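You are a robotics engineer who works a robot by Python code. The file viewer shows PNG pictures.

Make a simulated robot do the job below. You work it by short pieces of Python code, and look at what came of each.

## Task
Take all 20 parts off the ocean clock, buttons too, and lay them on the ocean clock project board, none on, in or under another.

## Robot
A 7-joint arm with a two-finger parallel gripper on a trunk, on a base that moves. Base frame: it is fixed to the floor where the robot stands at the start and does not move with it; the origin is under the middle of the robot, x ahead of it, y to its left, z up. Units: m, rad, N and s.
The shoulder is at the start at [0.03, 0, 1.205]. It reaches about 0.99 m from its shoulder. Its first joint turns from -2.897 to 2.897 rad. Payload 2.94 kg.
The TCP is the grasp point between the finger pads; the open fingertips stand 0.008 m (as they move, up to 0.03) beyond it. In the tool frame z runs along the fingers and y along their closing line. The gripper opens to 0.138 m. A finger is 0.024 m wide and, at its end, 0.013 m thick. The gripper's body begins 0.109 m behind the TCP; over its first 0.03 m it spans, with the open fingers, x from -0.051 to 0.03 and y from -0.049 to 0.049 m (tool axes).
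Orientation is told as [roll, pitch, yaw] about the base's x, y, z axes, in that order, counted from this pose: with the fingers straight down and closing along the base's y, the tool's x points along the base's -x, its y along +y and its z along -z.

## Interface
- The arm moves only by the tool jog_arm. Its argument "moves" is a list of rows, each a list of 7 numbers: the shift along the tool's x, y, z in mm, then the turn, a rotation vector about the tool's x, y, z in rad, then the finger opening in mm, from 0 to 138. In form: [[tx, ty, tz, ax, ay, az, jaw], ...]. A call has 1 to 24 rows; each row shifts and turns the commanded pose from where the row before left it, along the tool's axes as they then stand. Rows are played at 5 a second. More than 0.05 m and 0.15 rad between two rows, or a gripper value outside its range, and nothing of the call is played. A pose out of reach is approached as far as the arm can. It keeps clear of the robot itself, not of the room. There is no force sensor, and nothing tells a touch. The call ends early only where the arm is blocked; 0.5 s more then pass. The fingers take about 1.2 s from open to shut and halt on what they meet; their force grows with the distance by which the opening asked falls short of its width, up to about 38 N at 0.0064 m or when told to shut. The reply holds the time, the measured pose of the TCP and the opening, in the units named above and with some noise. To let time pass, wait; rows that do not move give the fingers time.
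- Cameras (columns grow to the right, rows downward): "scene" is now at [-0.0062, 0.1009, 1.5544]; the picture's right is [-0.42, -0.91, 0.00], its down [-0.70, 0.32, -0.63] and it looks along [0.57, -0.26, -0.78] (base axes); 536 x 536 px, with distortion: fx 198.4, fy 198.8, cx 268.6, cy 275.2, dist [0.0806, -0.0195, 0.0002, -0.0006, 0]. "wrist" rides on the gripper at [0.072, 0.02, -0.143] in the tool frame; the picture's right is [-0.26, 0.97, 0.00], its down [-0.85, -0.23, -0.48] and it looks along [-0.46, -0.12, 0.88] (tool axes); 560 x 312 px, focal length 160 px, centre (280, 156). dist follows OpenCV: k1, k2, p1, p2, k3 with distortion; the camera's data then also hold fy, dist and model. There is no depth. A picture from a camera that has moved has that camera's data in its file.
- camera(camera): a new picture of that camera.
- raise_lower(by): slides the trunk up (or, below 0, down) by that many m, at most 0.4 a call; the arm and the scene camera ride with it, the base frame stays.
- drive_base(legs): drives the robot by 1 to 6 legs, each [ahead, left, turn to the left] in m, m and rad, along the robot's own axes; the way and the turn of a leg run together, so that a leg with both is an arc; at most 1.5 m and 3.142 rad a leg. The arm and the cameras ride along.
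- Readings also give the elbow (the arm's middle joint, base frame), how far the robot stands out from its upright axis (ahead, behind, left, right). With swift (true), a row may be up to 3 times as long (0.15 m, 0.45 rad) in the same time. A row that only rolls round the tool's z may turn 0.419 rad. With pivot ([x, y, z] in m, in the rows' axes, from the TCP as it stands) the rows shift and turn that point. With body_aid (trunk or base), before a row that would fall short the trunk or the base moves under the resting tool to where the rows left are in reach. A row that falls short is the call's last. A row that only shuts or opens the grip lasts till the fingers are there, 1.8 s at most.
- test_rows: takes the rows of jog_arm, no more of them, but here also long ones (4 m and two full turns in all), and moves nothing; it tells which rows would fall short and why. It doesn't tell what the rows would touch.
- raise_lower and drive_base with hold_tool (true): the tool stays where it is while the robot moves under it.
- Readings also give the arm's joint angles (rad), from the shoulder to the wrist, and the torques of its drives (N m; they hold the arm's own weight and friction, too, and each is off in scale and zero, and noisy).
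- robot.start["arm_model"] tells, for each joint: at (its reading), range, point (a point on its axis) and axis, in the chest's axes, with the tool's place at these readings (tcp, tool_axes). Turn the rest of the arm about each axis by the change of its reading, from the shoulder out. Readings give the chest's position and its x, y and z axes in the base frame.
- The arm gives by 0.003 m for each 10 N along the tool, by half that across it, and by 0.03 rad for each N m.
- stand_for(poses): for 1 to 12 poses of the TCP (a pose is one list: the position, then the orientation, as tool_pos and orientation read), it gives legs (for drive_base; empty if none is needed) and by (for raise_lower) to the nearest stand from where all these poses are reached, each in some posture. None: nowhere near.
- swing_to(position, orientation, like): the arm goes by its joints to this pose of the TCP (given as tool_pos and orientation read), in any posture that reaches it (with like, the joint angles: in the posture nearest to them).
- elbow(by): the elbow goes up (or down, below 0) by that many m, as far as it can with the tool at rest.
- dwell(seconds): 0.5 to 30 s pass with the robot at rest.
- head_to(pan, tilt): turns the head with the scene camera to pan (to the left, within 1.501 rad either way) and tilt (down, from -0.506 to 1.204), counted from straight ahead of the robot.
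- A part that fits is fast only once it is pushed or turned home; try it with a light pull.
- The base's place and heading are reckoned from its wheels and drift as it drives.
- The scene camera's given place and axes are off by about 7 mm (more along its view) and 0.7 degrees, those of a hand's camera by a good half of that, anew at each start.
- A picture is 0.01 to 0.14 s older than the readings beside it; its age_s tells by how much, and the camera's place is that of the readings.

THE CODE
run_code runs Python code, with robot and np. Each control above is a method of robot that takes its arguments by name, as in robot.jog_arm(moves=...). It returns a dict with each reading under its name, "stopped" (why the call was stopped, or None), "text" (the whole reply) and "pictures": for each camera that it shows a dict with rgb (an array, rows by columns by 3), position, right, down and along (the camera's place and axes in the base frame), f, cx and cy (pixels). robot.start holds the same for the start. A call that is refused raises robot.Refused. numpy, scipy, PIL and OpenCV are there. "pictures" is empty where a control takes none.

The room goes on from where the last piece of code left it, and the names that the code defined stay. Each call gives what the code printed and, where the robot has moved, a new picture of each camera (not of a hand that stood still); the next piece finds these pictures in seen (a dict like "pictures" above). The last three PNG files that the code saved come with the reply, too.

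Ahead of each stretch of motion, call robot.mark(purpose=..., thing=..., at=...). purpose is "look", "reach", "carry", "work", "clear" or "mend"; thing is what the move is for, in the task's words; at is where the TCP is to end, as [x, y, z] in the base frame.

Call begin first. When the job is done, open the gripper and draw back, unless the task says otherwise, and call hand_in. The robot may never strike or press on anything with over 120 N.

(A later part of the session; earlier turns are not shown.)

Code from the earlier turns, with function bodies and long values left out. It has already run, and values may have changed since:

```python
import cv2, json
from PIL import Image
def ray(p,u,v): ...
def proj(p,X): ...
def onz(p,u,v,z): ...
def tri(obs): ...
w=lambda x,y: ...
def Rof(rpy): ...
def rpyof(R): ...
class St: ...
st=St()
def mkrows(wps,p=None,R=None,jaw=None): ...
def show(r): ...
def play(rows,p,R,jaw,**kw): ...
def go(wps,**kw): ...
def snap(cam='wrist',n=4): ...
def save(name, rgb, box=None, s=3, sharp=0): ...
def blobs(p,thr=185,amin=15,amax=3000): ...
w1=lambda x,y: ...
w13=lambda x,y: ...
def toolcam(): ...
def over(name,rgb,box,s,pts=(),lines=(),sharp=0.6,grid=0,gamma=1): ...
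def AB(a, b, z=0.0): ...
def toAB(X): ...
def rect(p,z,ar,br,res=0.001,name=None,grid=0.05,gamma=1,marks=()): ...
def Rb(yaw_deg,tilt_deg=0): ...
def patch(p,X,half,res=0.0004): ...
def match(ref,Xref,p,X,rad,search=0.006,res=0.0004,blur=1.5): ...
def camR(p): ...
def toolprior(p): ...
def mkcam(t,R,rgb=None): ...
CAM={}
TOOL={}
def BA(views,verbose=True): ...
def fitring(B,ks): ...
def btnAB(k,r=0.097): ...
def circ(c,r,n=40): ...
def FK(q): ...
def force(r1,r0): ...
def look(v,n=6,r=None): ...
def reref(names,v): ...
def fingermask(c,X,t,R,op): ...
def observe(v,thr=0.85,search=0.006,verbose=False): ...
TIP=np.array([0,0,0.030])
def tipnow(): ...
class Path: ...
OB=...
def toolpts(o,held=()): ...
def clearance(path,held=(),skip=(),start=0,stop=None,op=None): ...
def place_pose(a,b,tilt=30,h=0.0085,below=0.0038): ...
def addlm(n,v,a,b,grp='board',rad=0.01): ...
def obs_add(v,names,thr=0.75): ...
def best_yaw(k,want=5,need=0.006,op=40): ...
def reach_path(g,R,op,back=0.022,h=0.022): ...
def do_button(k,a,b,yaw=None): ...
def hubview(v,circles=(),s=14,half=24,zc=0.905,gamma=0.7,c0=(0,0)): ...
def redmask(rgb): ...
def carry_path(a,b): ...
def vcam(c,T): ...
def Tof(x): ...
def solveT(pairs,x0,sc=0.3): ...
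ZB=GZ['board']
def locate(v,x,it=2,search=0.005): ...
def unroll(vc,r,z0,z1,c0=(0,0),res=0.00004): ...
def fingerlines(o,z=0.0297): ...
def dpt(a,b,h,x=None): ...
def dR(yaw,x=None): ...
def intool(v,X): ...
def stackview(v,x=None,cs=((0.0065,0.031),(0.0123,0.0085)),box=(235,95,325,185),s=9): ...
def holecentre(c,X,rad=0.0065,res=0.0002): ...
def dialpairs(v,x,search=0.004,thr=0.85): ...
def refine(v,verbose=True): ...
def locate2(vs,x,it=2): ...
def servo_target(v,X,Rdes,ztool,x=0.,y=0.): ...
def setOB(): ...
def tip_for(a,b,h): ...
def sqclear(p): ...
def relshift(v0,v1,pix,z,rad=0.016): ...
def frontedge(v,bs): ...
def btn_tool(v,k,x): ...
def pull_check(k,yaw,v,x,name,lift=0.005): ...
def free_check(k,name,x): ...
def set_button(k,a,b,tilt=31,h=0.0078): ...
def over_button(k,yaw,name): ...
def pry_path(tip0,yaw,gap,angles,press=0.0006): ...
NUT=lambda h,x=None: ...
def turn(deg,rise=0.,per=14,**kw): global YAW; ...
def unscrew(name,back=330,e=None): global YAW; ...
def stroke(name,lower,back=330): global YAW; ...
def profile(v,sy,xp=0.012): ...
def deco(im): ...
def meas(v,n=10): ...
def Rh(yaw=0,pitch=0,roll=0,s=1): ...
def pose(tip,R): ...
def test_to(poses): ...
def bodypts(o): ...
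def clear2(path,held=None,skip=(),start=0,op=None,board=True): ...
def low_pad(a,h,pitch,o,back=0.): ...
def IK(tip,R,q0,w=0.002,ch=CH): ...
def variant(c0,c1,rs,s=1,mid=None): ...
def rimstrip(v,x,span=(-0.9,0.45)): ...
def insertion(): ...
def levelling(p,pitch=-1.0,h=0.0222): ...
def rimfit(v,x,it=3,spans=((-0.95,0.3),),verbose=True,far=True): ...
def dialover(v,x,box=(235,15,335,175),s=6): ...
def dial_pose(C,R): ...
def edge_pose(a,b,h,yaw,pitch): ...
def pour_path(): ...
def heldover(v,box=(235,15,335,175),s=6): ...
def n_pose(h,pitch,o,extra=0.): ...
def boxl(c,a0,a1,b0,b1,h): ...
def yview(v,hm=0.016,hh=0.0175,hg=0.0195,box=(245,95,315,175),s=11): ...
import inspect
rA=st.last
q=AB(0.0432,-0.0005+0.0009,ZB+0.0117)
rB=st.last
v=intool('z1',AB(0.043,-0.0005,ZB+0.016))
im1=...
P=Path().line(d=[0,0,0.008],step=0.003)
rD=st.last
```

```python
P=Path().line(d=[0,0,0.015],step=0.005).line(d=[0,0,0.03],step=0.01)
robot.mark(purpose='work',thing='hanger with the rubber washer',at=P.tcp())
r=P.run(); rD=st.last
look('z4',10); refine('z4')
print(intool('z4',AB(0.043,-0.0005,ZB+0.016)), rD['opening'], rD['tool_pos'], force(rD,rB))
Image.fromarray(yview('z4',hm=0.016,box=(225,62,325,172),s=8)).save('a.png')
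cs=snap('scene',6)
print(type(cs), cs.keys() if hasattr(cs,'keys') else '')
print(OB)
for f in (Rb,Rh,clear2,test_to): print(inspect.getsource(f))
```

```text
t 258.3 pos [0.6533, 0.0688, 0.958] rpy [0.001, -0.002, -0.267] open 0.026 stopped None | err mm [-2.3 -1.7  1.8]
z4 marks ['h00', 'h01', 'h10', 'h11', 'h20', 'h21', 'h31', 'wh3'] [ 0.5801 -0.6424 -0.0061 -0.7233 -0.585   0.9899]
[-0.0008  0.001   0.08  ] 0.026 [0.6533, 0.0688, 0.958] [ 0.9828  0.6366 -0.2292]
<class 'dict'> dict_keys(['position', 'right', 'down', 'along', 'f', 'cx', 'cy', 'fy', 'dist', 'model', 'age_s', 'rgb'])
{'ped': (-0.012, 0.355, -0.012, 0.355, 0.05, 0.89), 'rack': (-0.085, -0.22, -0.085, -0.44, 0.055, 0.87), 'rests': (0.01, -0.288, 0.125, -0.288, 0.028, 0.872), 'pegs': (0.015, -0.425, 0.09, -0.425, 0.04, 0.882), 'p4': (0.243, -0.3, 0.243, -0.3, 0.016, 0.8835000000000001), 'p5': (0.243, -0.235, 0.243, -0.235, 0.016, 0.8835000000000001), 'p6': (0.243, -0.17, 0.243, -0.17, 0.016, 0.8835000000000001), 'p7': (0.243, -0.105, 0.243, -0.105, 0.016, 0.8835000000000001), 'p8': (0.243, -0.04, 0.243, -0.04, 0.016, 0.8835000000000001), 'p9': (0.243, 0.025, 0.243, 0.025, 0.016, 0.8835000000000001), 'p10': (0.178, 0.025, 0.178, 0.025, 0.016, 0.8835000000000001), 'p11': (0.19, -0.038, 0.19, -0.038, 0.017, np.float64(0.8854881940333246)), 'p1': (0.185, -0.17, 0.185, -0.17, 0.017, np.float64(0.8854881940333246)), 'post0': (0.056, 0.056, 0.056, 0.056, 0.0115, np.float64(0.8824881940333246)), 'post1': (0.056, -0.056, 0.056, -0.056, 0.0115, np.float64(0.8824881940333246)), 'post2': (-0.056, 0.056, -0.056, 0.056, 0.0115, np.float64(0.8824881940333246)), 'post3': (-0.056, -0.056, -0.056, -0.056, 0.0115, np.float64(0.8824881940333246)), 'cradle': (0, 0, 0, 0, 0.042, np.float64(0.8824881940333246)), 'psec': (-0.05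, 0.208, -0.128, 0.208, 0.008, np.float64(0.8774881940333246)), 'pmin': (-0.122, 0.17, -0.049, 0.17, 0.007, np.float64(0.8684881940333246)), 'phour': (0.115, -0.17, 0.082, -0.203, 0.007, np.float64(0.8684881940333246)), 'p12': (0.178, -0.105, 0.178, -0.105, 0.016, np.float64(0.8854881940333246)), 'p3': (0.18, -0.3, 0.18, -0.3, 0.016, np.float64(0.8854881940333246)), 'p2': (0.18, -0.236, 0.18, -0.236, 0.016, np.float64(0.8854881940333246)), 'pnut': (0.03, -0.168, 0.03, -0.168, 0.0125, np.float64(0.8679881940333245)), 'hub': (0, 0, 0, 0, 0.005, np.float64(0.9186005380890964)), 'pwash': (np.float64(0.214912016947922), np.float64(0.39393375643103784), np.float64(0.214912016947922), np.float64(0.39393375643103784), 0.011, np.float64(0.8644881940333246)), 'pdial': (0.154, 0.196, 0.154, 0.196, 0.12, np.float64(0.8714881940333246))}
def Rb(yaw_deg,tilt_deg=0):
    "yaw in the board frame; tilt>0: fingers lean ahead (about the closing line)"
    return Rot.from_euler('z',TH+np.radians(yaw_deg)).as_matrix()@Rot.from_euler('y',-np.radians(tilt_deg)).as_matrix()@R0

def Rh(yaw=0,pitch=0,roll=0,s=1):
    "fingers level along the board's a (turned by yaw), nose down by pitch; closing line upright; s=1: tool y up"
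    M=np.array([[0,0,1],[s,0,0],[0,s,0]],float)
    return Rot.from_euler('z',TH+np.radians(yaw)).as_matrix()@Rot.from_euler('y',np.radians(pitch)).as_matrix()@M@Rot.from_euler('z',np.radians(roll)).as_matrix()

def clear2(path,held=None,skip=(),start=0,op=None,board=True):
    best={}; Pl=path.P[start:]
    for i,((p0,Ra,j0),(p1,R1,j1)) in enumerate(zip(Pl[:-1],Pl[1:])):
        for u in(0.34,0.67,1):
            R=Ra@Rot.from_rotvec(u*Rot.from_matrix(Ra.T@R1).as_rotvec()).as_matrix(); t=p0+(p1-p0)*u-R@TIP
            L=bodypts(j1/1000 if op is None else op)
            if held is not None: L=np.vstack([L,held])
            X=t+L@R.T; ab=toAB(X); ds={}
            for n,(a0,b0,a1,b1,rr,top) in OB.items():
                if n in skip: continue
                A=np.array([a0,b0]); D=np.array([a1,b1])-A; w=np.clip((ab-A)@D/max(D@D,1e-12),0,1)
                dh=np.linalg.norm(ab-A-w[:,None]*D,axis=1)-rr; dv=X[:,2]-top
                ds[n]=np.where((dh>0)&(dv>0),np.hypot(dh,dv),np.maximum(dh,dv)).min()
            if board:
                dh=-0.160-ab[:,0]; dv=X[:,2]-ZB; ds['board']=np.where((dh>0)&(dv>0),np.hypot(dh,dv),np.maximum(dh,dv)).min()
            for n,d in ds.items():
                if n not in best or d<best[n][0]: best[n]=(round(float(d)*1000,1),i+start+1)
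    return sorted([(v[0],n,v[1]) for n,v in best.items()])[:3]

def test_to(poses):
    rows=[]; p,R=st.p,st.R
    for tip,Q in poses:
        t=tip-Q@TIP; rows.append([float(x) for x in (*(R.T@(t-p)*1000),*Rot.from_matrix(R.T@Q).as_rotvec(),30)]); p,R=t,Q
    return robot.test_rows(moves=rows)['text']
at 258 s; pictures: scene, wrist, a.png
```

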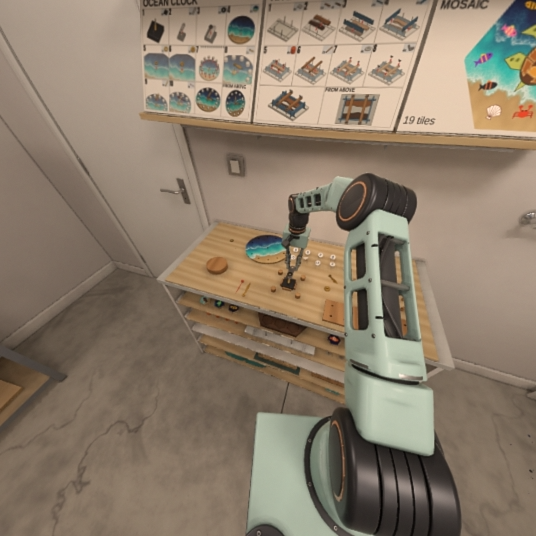

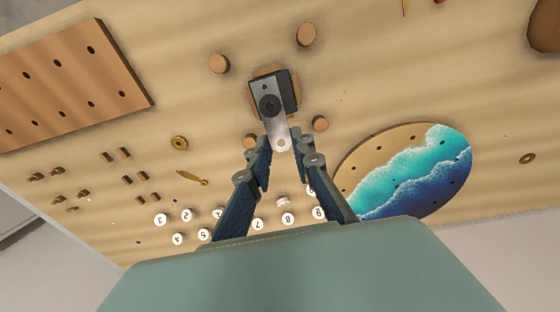

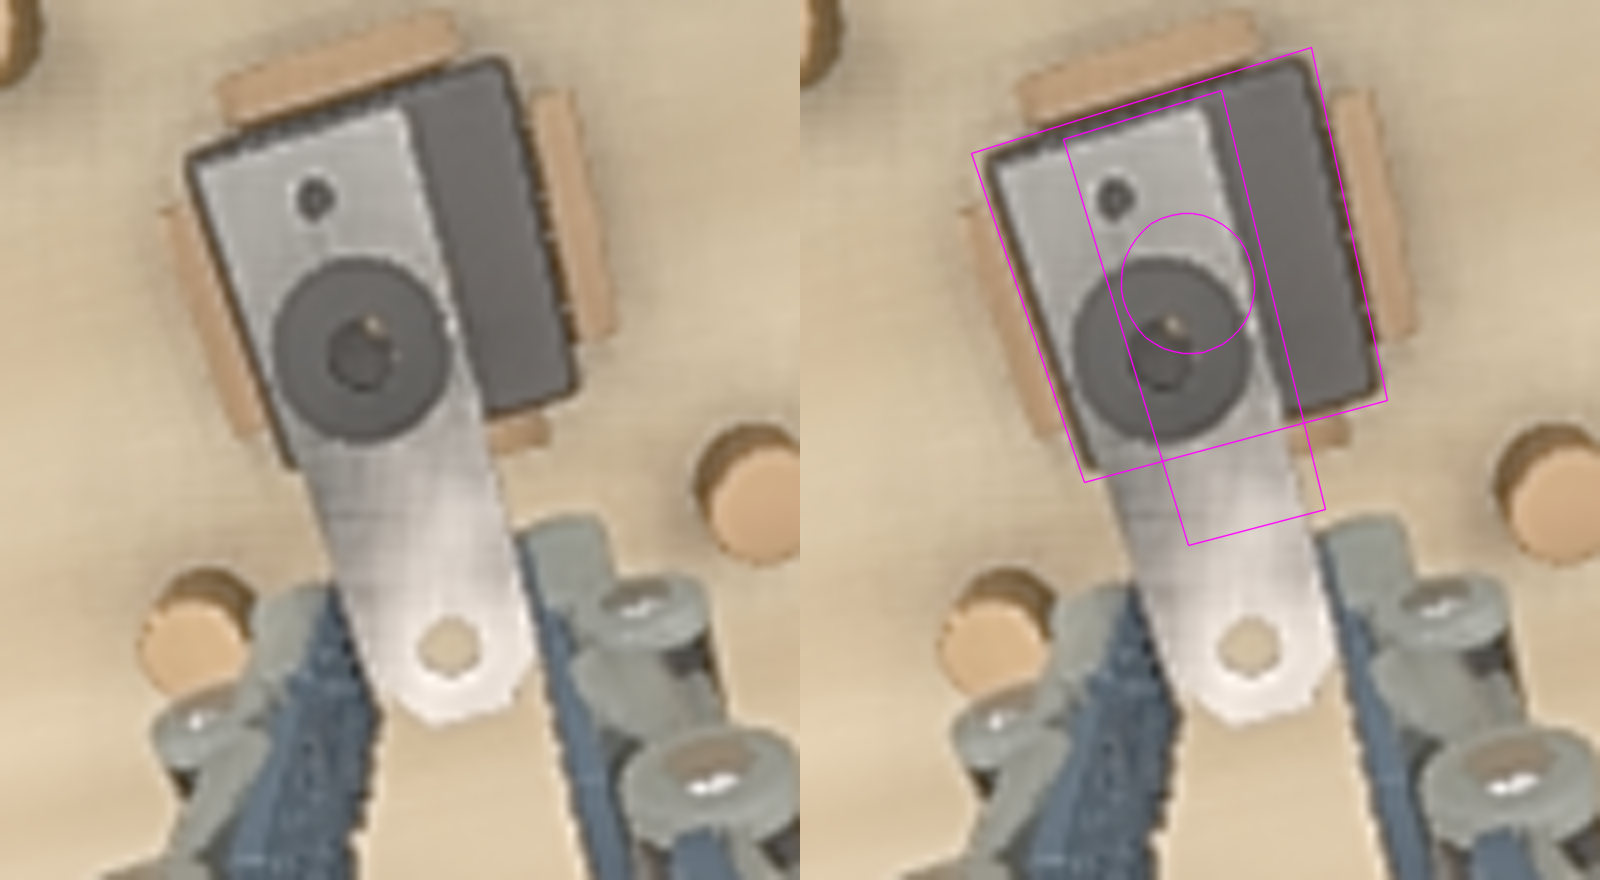

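```python
E=np.array([0.068,0.0,0.0267])
held=np.array([[x,y,0.0267] for x in np.linspace(-0.015,0.068,9) for y in(-0.013,0,0.013)])
def tipE(a,b,h,R): return AB(a,b,ZB+h)-R@E+R@TIP
BL=-0.112
P=Path().arc(tipE(-0.024,BL,0.008,Rb(0,14)),Rb(0,14),c0=0.04*(AB(0,-1,0)-AB(0,0,0))+[0,0,0.004],c1=(0,0,0.045),step=0.024,rs=(0.3,1.0),wmax=0.07)
n1=len(P.P)
for t,h in((20,0.0045),(26,0.003),(32,0.0025),(38,0.0025),(43,0.0025),(47,0.0025)):
    P.line(tipE(-0.024,BL,h,Rb(0,t)),Rb(0,t))
print(len(P.P),n1); print(np.round(P.rows(),2)); print(P.test())
print(clear2(P,held,op=0.026)); print(clear2(P,None,op=0.026)); print(clear2(P,held,op=0.026,board=False))
print(test_to([(tipE(-0.024,BL,0.0025,Rb(0,t)),Rb(0,t)) for t in(30,47,62)]))
rect(CAM['z4'],ZB,(-0.17,0.28),(-0.35,0.3),0.0006,'a.png',gamma=0.7,marks=[(-0.035,BL,0.011),(0.03,BL,0.013),(0.1,BL,0.013)]);
```

```text
15 9
[[  0.01  -9.94  -0.8    0.     0.     0.    20.5 ]
 [  0.03 -13.94  -0.52   0.     0.     0.    20.5 ]
 [  0.66 -19.56   0.54  -0.    -0.02  -0.    20.5 ]
 [  1.36 -23.33   3.14  -0.    -0.04  -0.    20.5 ]
 [  2.08 -22.32   7.37  -0.    -0.05   0.    20.5 ]
 [  2.98 -15.54  11.64  -0.    -0.05  -0.    20.5 ]
 [  3.38  -6.48  12.09  -0.    -0.04  -0.    20.5 ]
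 [  3.1   -1.3    9.66  -0.    -0.03   0.    20.5 ]
 [  4.01  -0.    -3.57  -0.    -0.1    0.    20.5 ]
 [  3.68  -0.    -5.55  -0.    -0.1    0.    20.5 ]
 [  3.38  -0.    -6.51  -0.    -0.1    0.    20.5 ]
 [  3.16  -0.    -6.96  -0.    -0.1    0.    20.5 ]
 [  2.59   0.    -5.82  -0.    -0.09   0.    20.5 ]
 [  2.03   0.    -4.68  -0.    -0.07   0.    20.5 ]]
every row is in reach
[(2.5, 'board', 14), (40.2, 'pnut', 14), (42.1, 'post3', 14)]
[(40.2, 'pnut', 14), (41.2, 'board', 14), (43.1, 'post1', 14)]
[(40.2, 'pnut', 14), (42.1, 'post3', 14), (43.1, 'post1', 14)]
every row is in reach
at 258 s; pictures: scene, wrist, a.png
```

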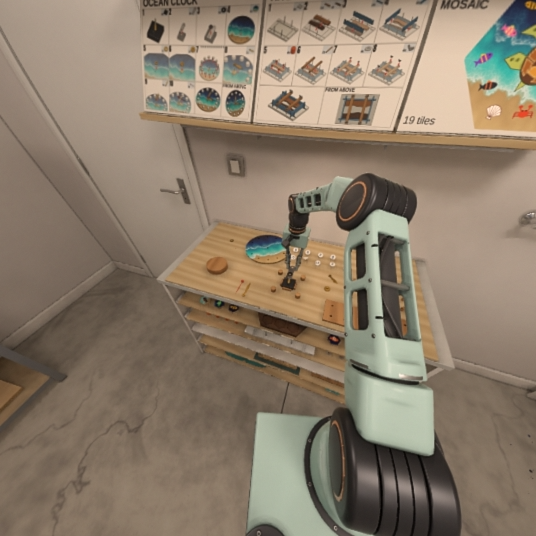

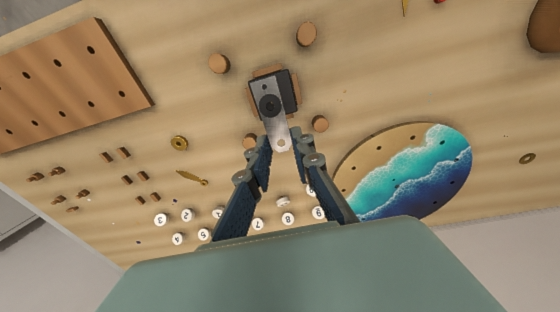

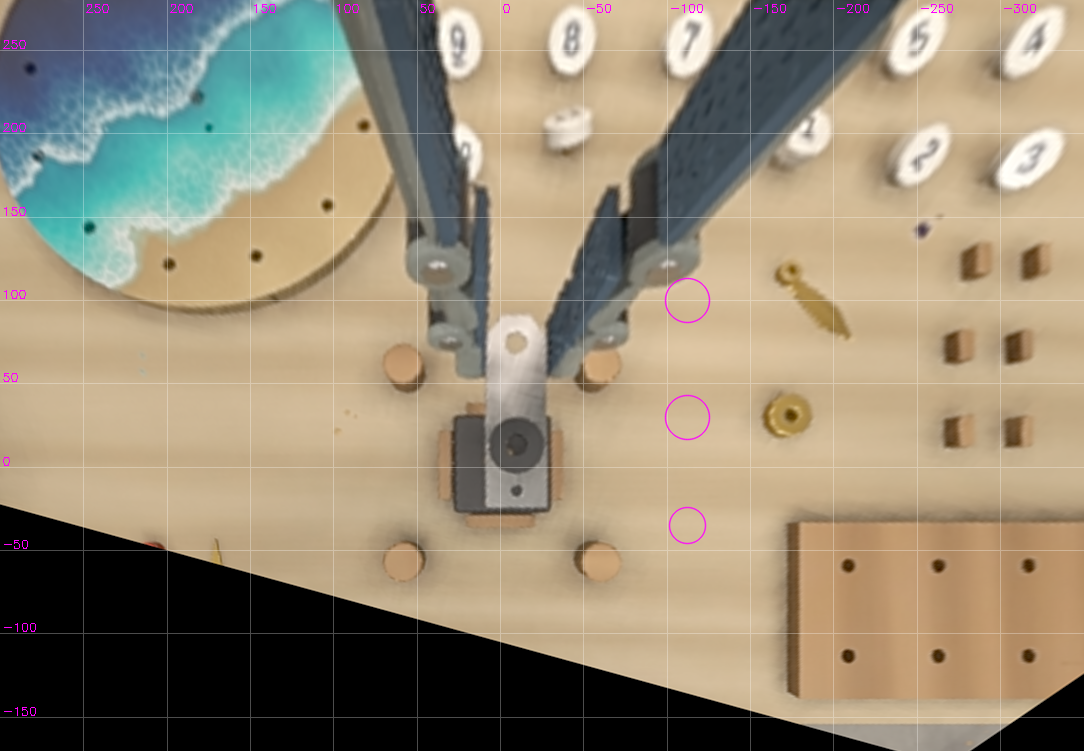

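```python
robot.mark(purpose='carry',thing='rubber washer (riding on the hanger)',at=P.tcp())
r=P.run(); rE=st.last
look('z5',10); refine('z5')
t,R=TOOL['z5']; X=t+R@E; print(toAB(X),X[2]-ZB, rE['opening'])
over('a.png',CAM['z5']['rgb'],(215,40,345,170),8,gamma=0.6);
```

```text
t 261.7 pos [0.5847, -0.0274, 0.9331] rpy [-0.003, -0.823, -0.267] open 0.026 stopped None | err mm [-1.9 -0.4  1.2]
z5 marks ['h01', 'h11', 'h21'] [-0.0468 -0.3584  0.4345 -0.686   0.4049  0.5249]
[-0.0256 -0.1137] 0.0027851282480917394 0.026
at 262 s; pictures: scene, wrist, a.png
```

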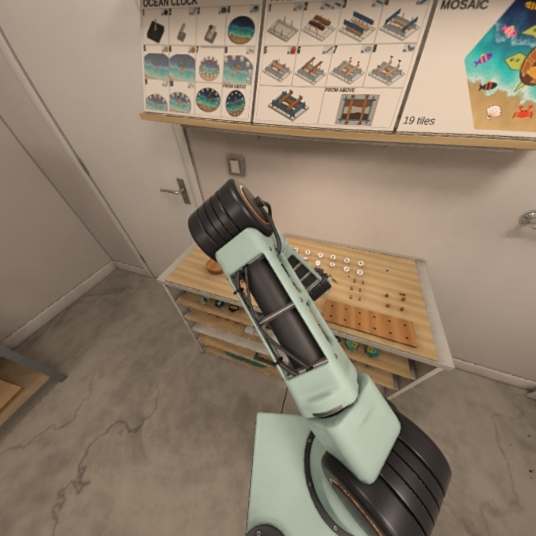

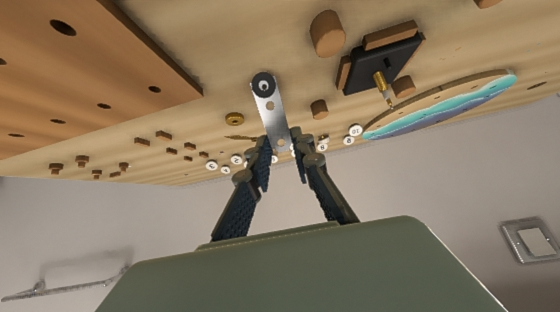

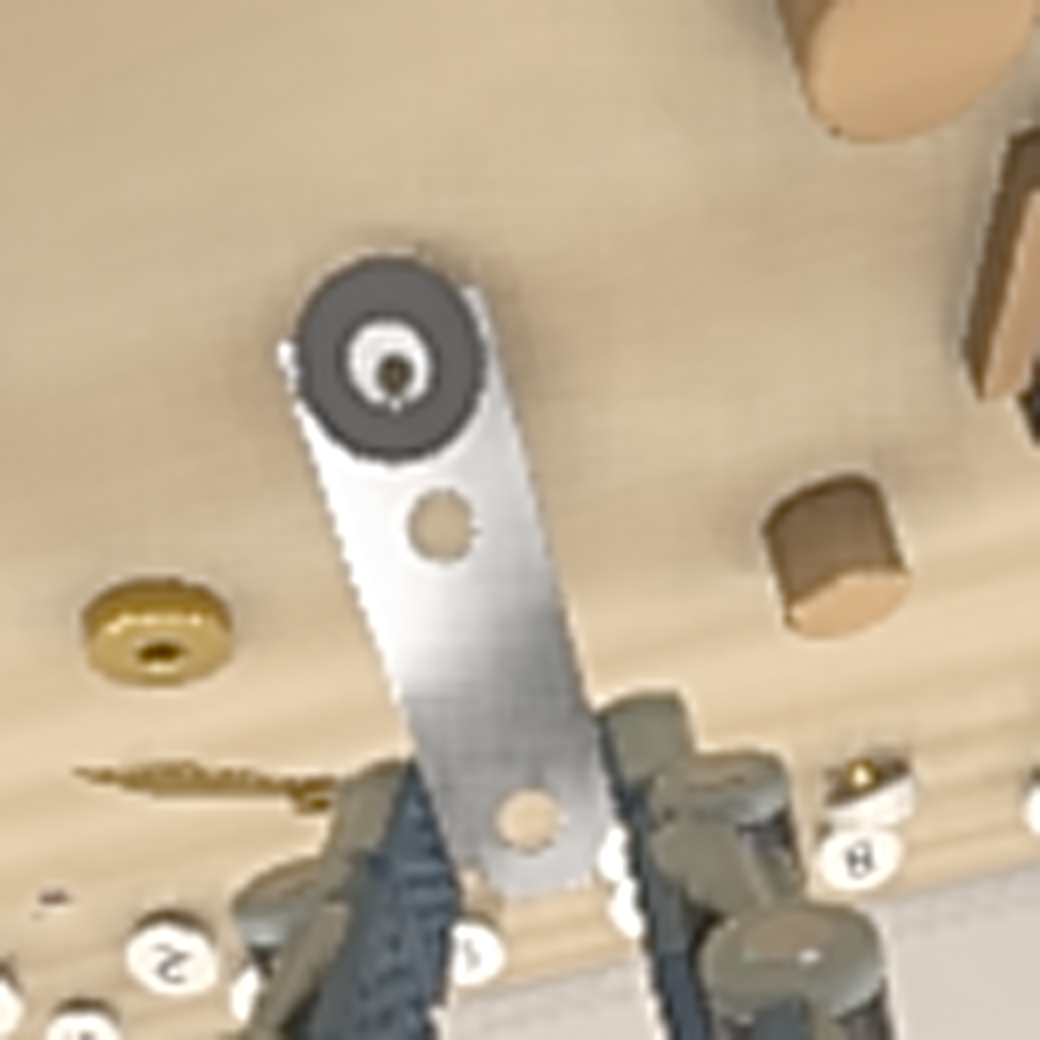

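```python
P=Path()
for a,t,h in((-0.020,47,0.0022),(-0.014,47,0.002),(-0.008,46,0.002),(-0.001,44,0.0022),(0.007,40,0.003)):
    P.line(tipE(a,BL,h,Rb(0,t)),Rb(0,t))
print(P.test(), clear2(P,held,op=0.026))
robot.mark(purpose='carry',thing='rubber washer (off the hanger onto the board)',at=P.tcp())
r=P.run(); rE=st.last
look('z6',10); refine('z6')
t,R=TOOL['z6']; X=t+R@E; print(toAB(X),X[2]-ZB, rE['opening'])
over('a.png',CAM['z6']['rgb'],(205,20,355,170),7,gamma=0.6);
```

```text
every row is in reach [(3.0, 'board', 5), (24.3, 'post1', 5), (32.6, 'pnut', 5)]
t 263.3 pos [0.6224, -0.0387, 0.9299] rpy [-0.005, -0.704, -0.269] open 0.026 stopped None | err mm [-1.9 -1.2  1.2]
z6 marks ['h01', 'h11', 'navy', 'wh2'] [-0.5807  0.1491  0.0245 -0.25    0.01   -0.0001]
[ 0.0055 -0.1138] 0.0032812786683898976 0.026
at 263 s; pictures: scene, wrist, a.png
```

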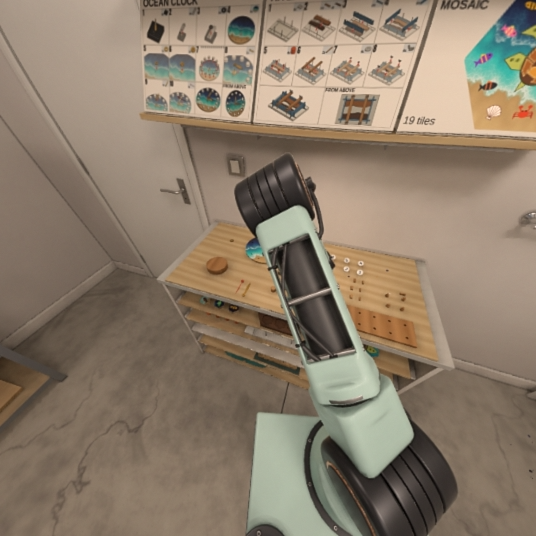

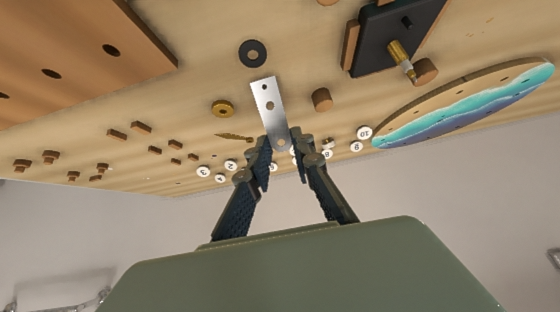

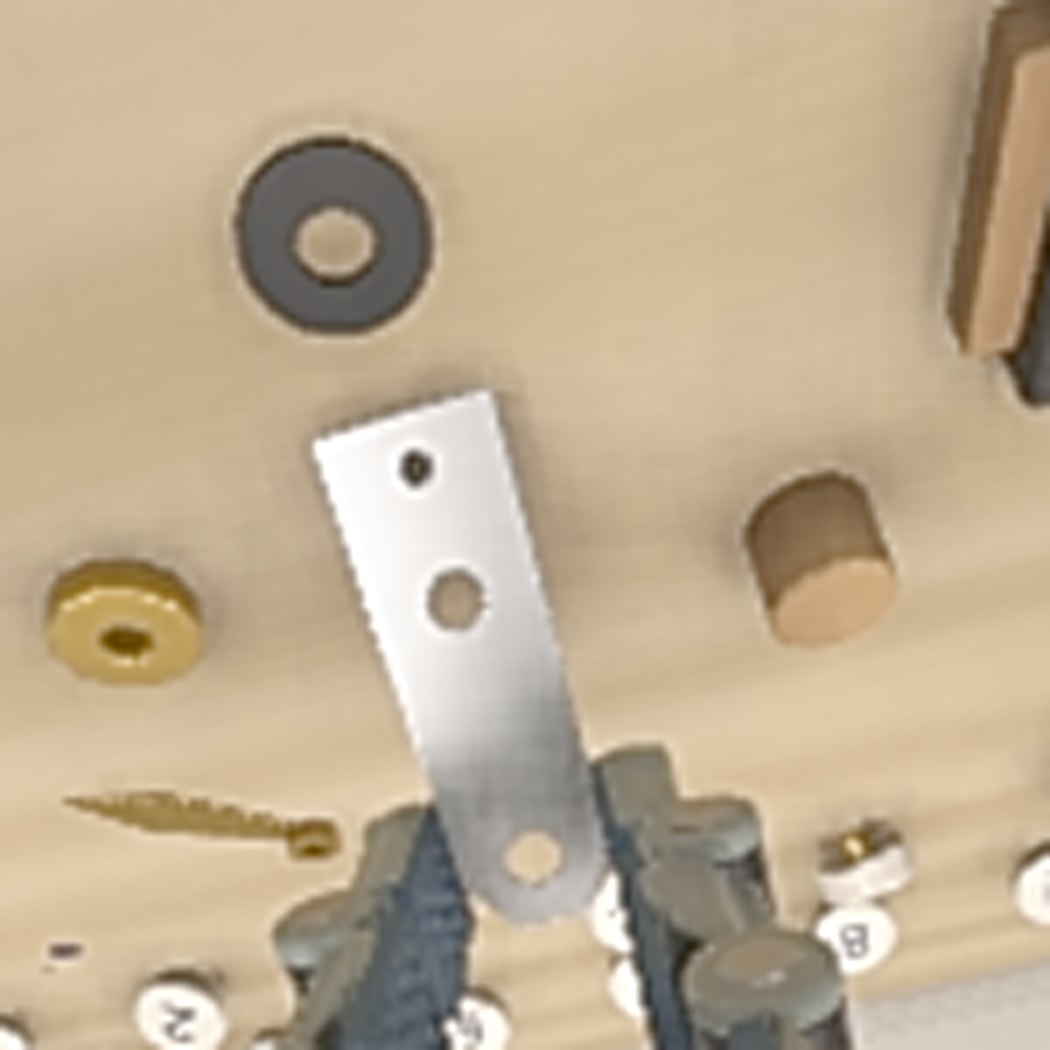

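```python
OB['prub']=(-0.015,-0.114,-0.015,-0.114,0.0115,ZB+0.0025)
P=Path()
for a,t,h in((0.013,35,0.004),(0.019,28,0.0045),(0.024,21,0.0045),(0.028,15,0.004),(0.030,10,0.003),(0.031,6.5,0.0015),(0.031,4.5,-0.0002)):
    P.line(tipE(a,BL,h,Rb(0,t)),Rb(0,t))
print(P.test(), clear2(P,held,op=0.026), clear2(P,None,op=0.036,start=len(P.P)-2))
robot.mark(purpose='carry',thing='hanger',at=P.tcp())
r=P.run(); rF=st.last
look('z7',10); refine('z7')
t,R=TOOL['z7']; X=t+R@E; print(toAB(X),X[2]-ZB, (t+R@np.array([0.012,0,0.0303]))[2]-ZB, rF['opening'])
over('a.png',CAM['z7']['rgb'],(195,20,365,190),6,gamma=0.6);
```

```text
every row is in reach [(-0.2, 'board', 7), (25.2, 'phour', 7), (29.7, 'post1', 7)] [(0.9, 'board', 7), (20.3, 'phour', 7), (27.1, 'post1', 7)]
t 265.2 pos [0.675, -0.0519, 0.8936] rpy [-0.004, -0.081, -0.267] open 0.026 stopped None | err mm [-2.   0.2  0.4]
z7 marks ['wh2', 'wh3'] [-0.0229  0.1691 -0.3326  0.9381 -0.2512 -0.1936]
[ 0.0285 -0.1134] 0.0004680421694592818 0.0013927637349496758 0.026
at 265 s; pictures: scene, wrist, a.png
```

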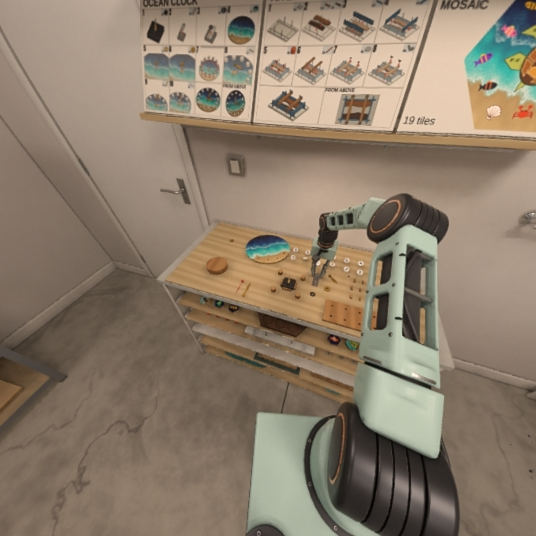

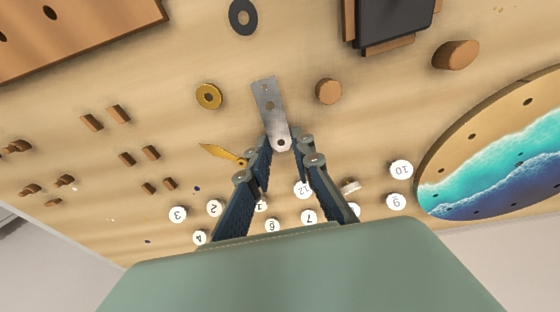

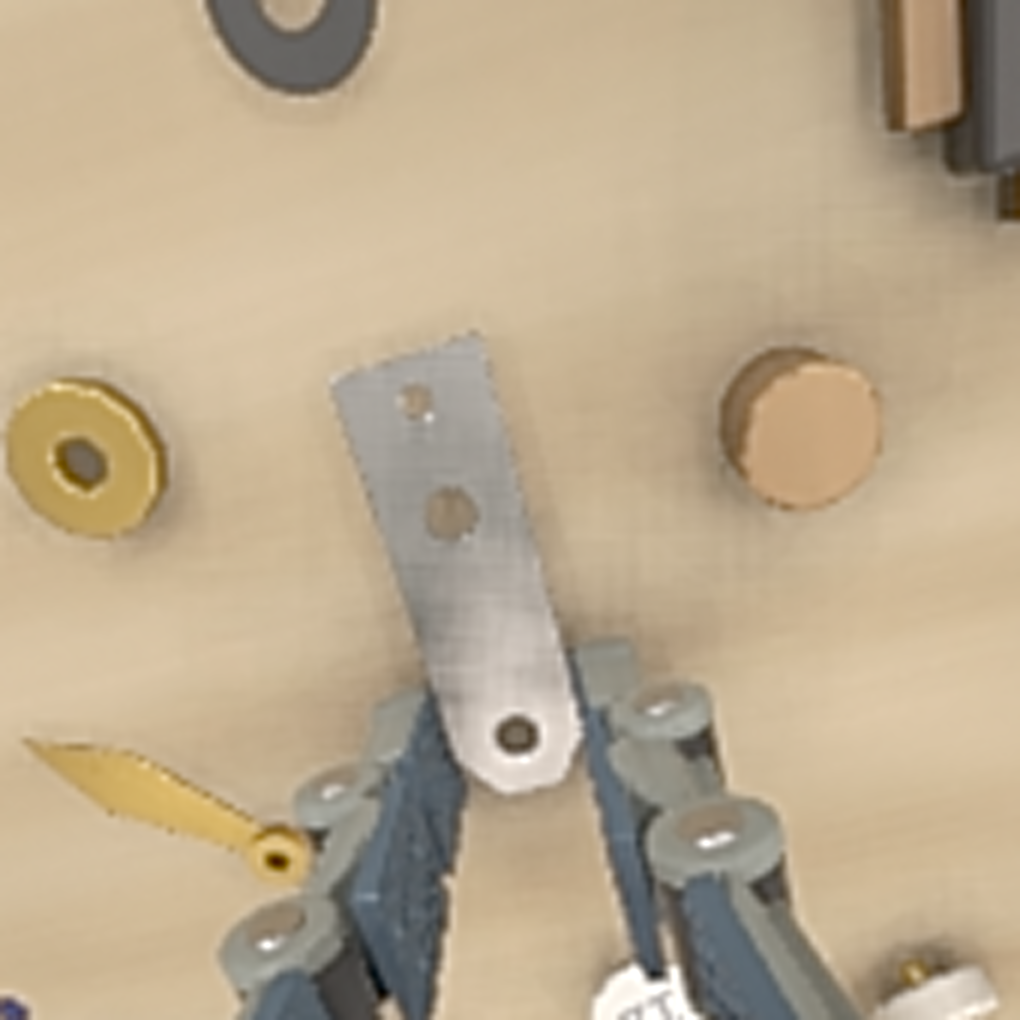

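```python
P=Path().grip(36).line(d=[0,0,0.008])
P.arc(AB(0.02,-0.13,ZB+0.21),Rb(0,0),jaw=110,c0=(0,0,0.07),c1=(0.01,0,-0.05),step=0.04,jaw_at=0.4)
print(P.test(), clear2(P,None))
robot.mark(purpose='clear',thing='hanger',at=P.tcp())
r=P.run()
look('f0',12); refine('f0')
rect(CAM['f0'],ZB+0.003,(-0.17,0.33),(-0.42,0.46),0.00055,'a.png',gamma=0.75,grid=0.1)
over('b.png',CAM['f0']['rgb'],(60,20,560,260),3,gamma=0.7)
cs=snap('scene',10)
over('c.png',cs['rgb'],(160,205,400,345),6,gamma=0.8);
```

```text
every row is in reach [(163.3, 'hub', 10), (189.5, 'post1', 10), (190.1, 'cradle', 10)]
t 268.1 pos [0.5965, -0.0497, 1.104] rpy [-0.002, -0.008, -0.265] open 0.1095 stopped None | err mm [-1.8 -0.8  2.5]
f0 marks ['h00', 'h01', 'h10', 'h11', 'h20', 'h21', 'h30', 'h31', 'h40', 'h41', 'h50', 'h51'] [-0.4001  0.148   0.0114  0.382   0.8629 -0.9388]
at 268 s; pictures: scene, wrist, a.png, b.png, c.png
```

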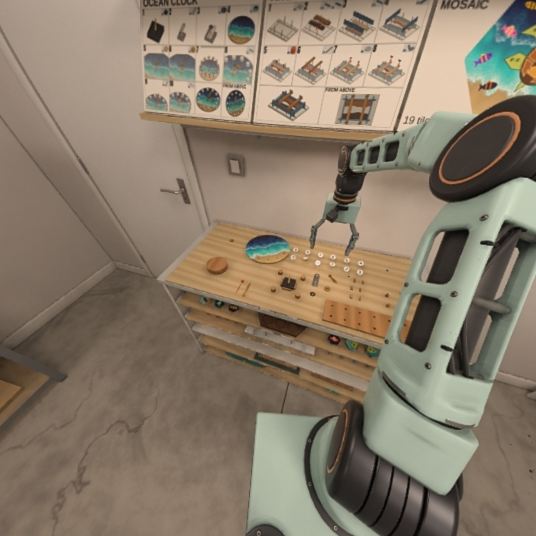

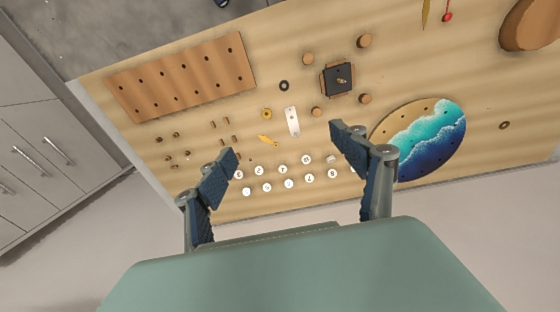

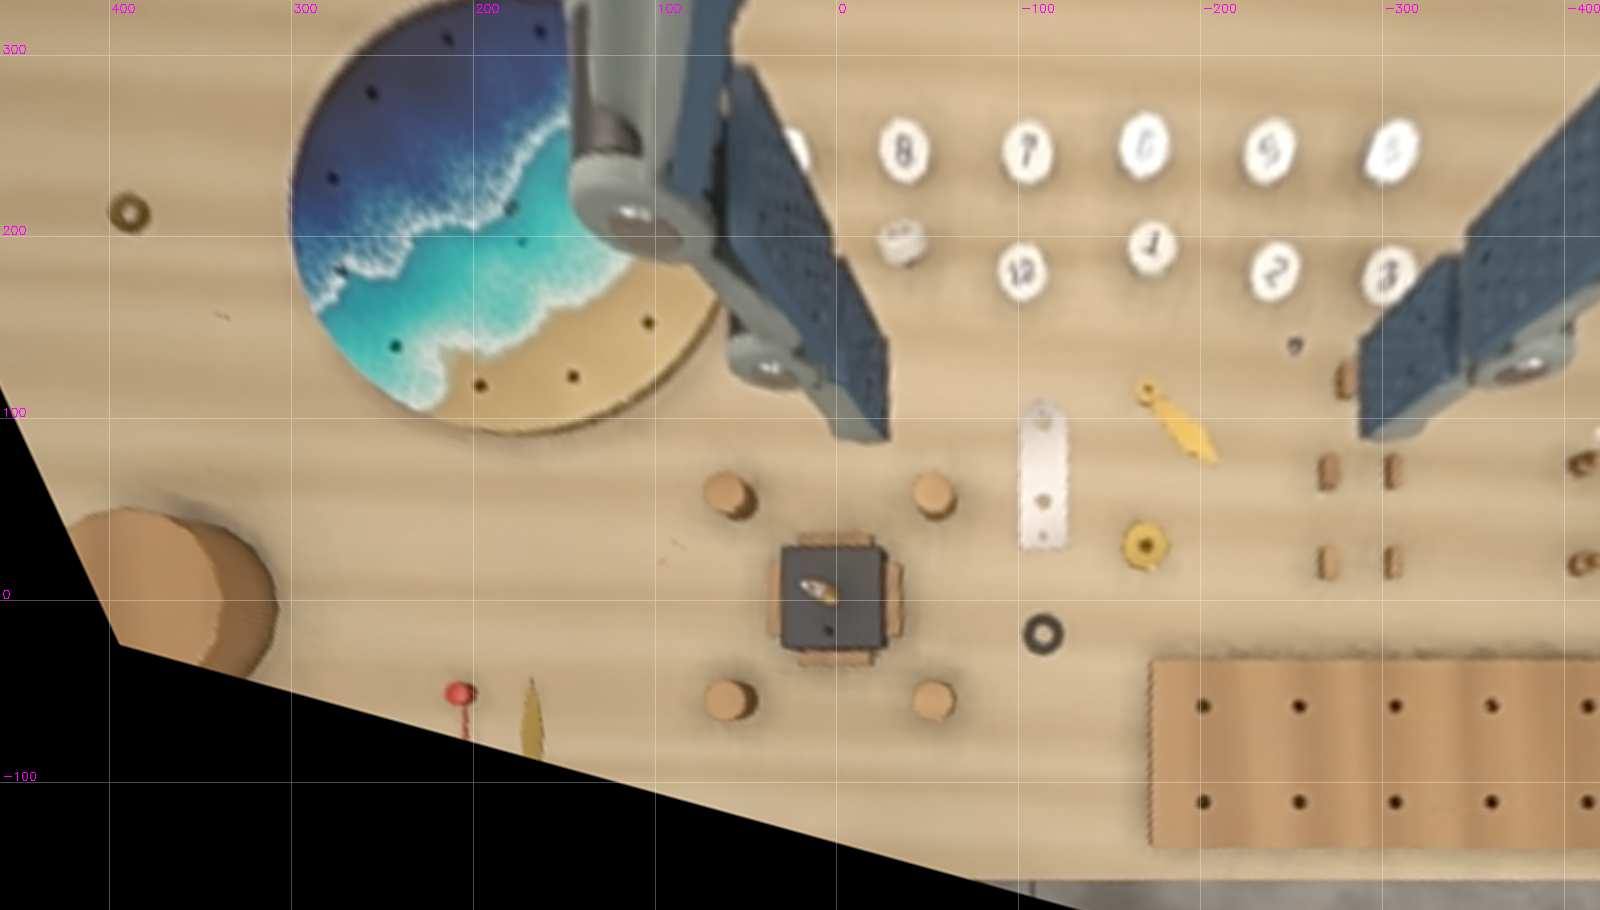

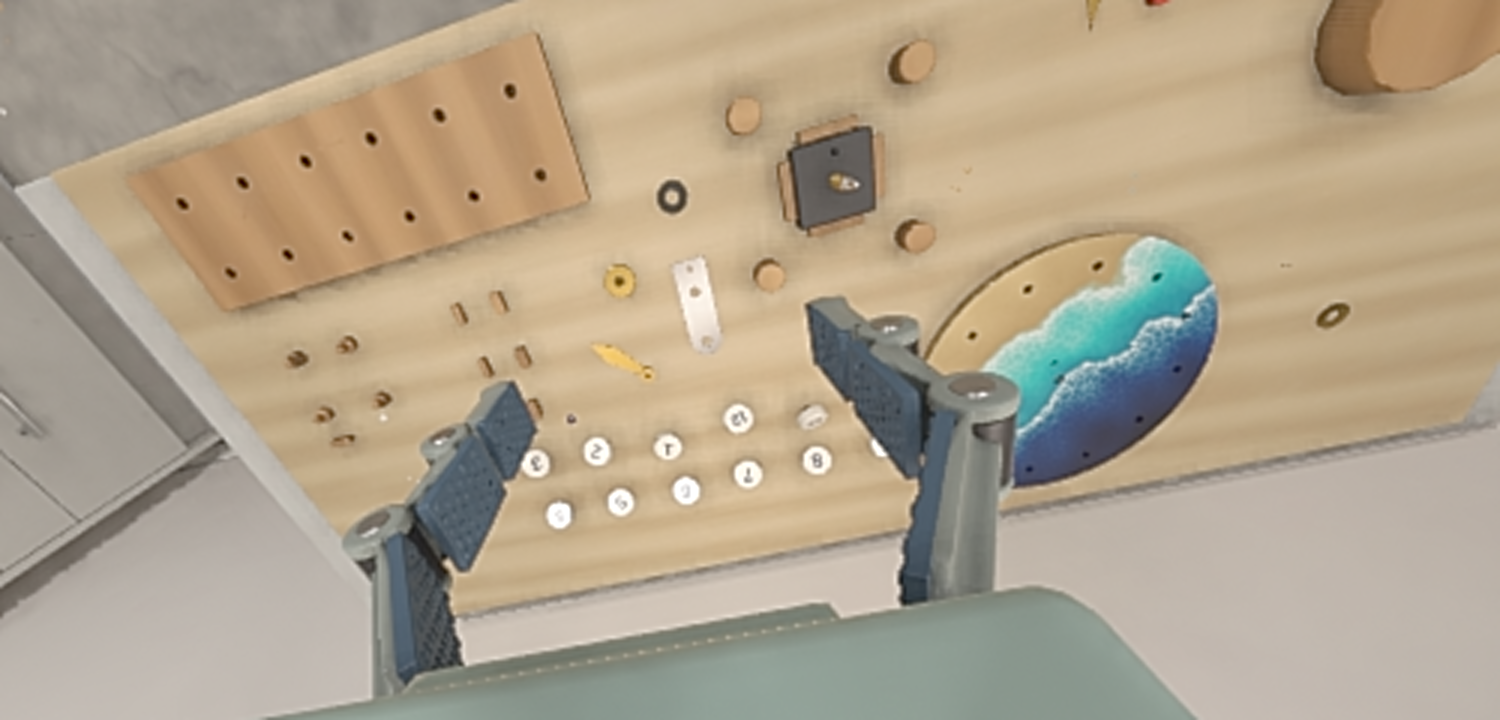

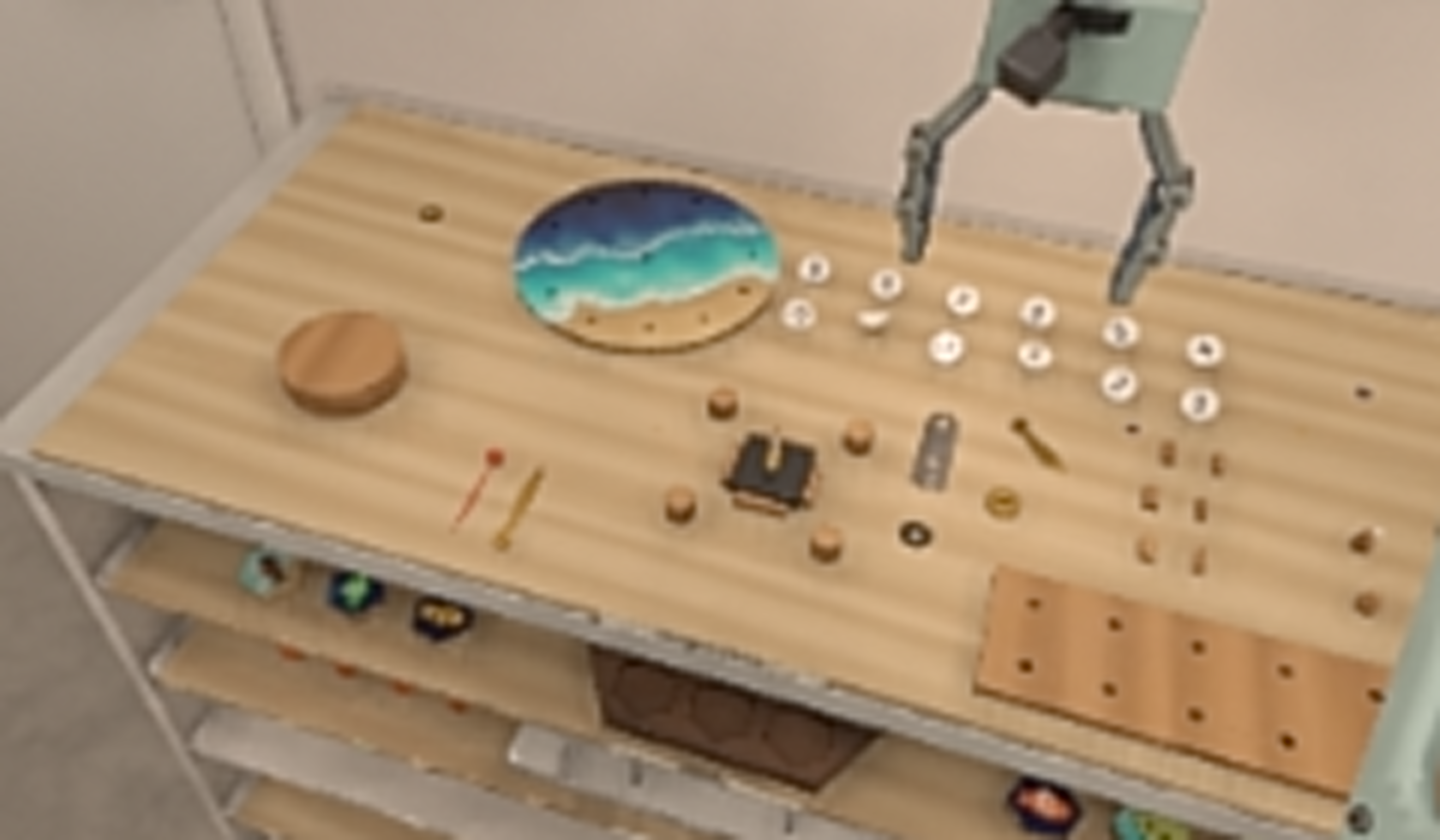

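```python
ims=[rect(CAM[v],ZB+0.007,(0.05,0.37),(-0.07,0.33),0.0008,None,gamma=0.7,grid=0.05) for v in('x7','x8','y1','z4','z7','f0')]
Image.fromarray(np.vstack([np.hstack(ims[:3]),np.hstack(ims[3:])])).save('a.png')
s0=robot.start['pictures']['scene']
print({k:np.round(s0[k],3) for k in('position','along')},{k:np.round(cs[k],3) for k in('position','along')})
Image.fromarray(np.hstack([cv2.resize(np.asarray(s0['rgb'],np.uint8),None,fx=1.5,fy=1.5,interpolation=cv2.INTER_CUBIC),cv2.resize(np.clip(cs['rgb'],0,255).astype(np.uint8),None,fx=1.5,fy=1.5,interpolation=cv2.INTER_CUBIC)])).save('b.png')
over('c.png',CAM['z7']['rgb'],(325,130,465,235),9,gamma=0.7);
```

```text
{'position': array([-0.006,  0.101,  1.554]), 'along': array([ 0.573, -0.264, -0.776])} {'position': array([0.006, 0.139, 1.562]), 'along': array([ 0.697,  0.035, -0.716])}
at 268 s; pictures: a.png, b.png, c.png
```

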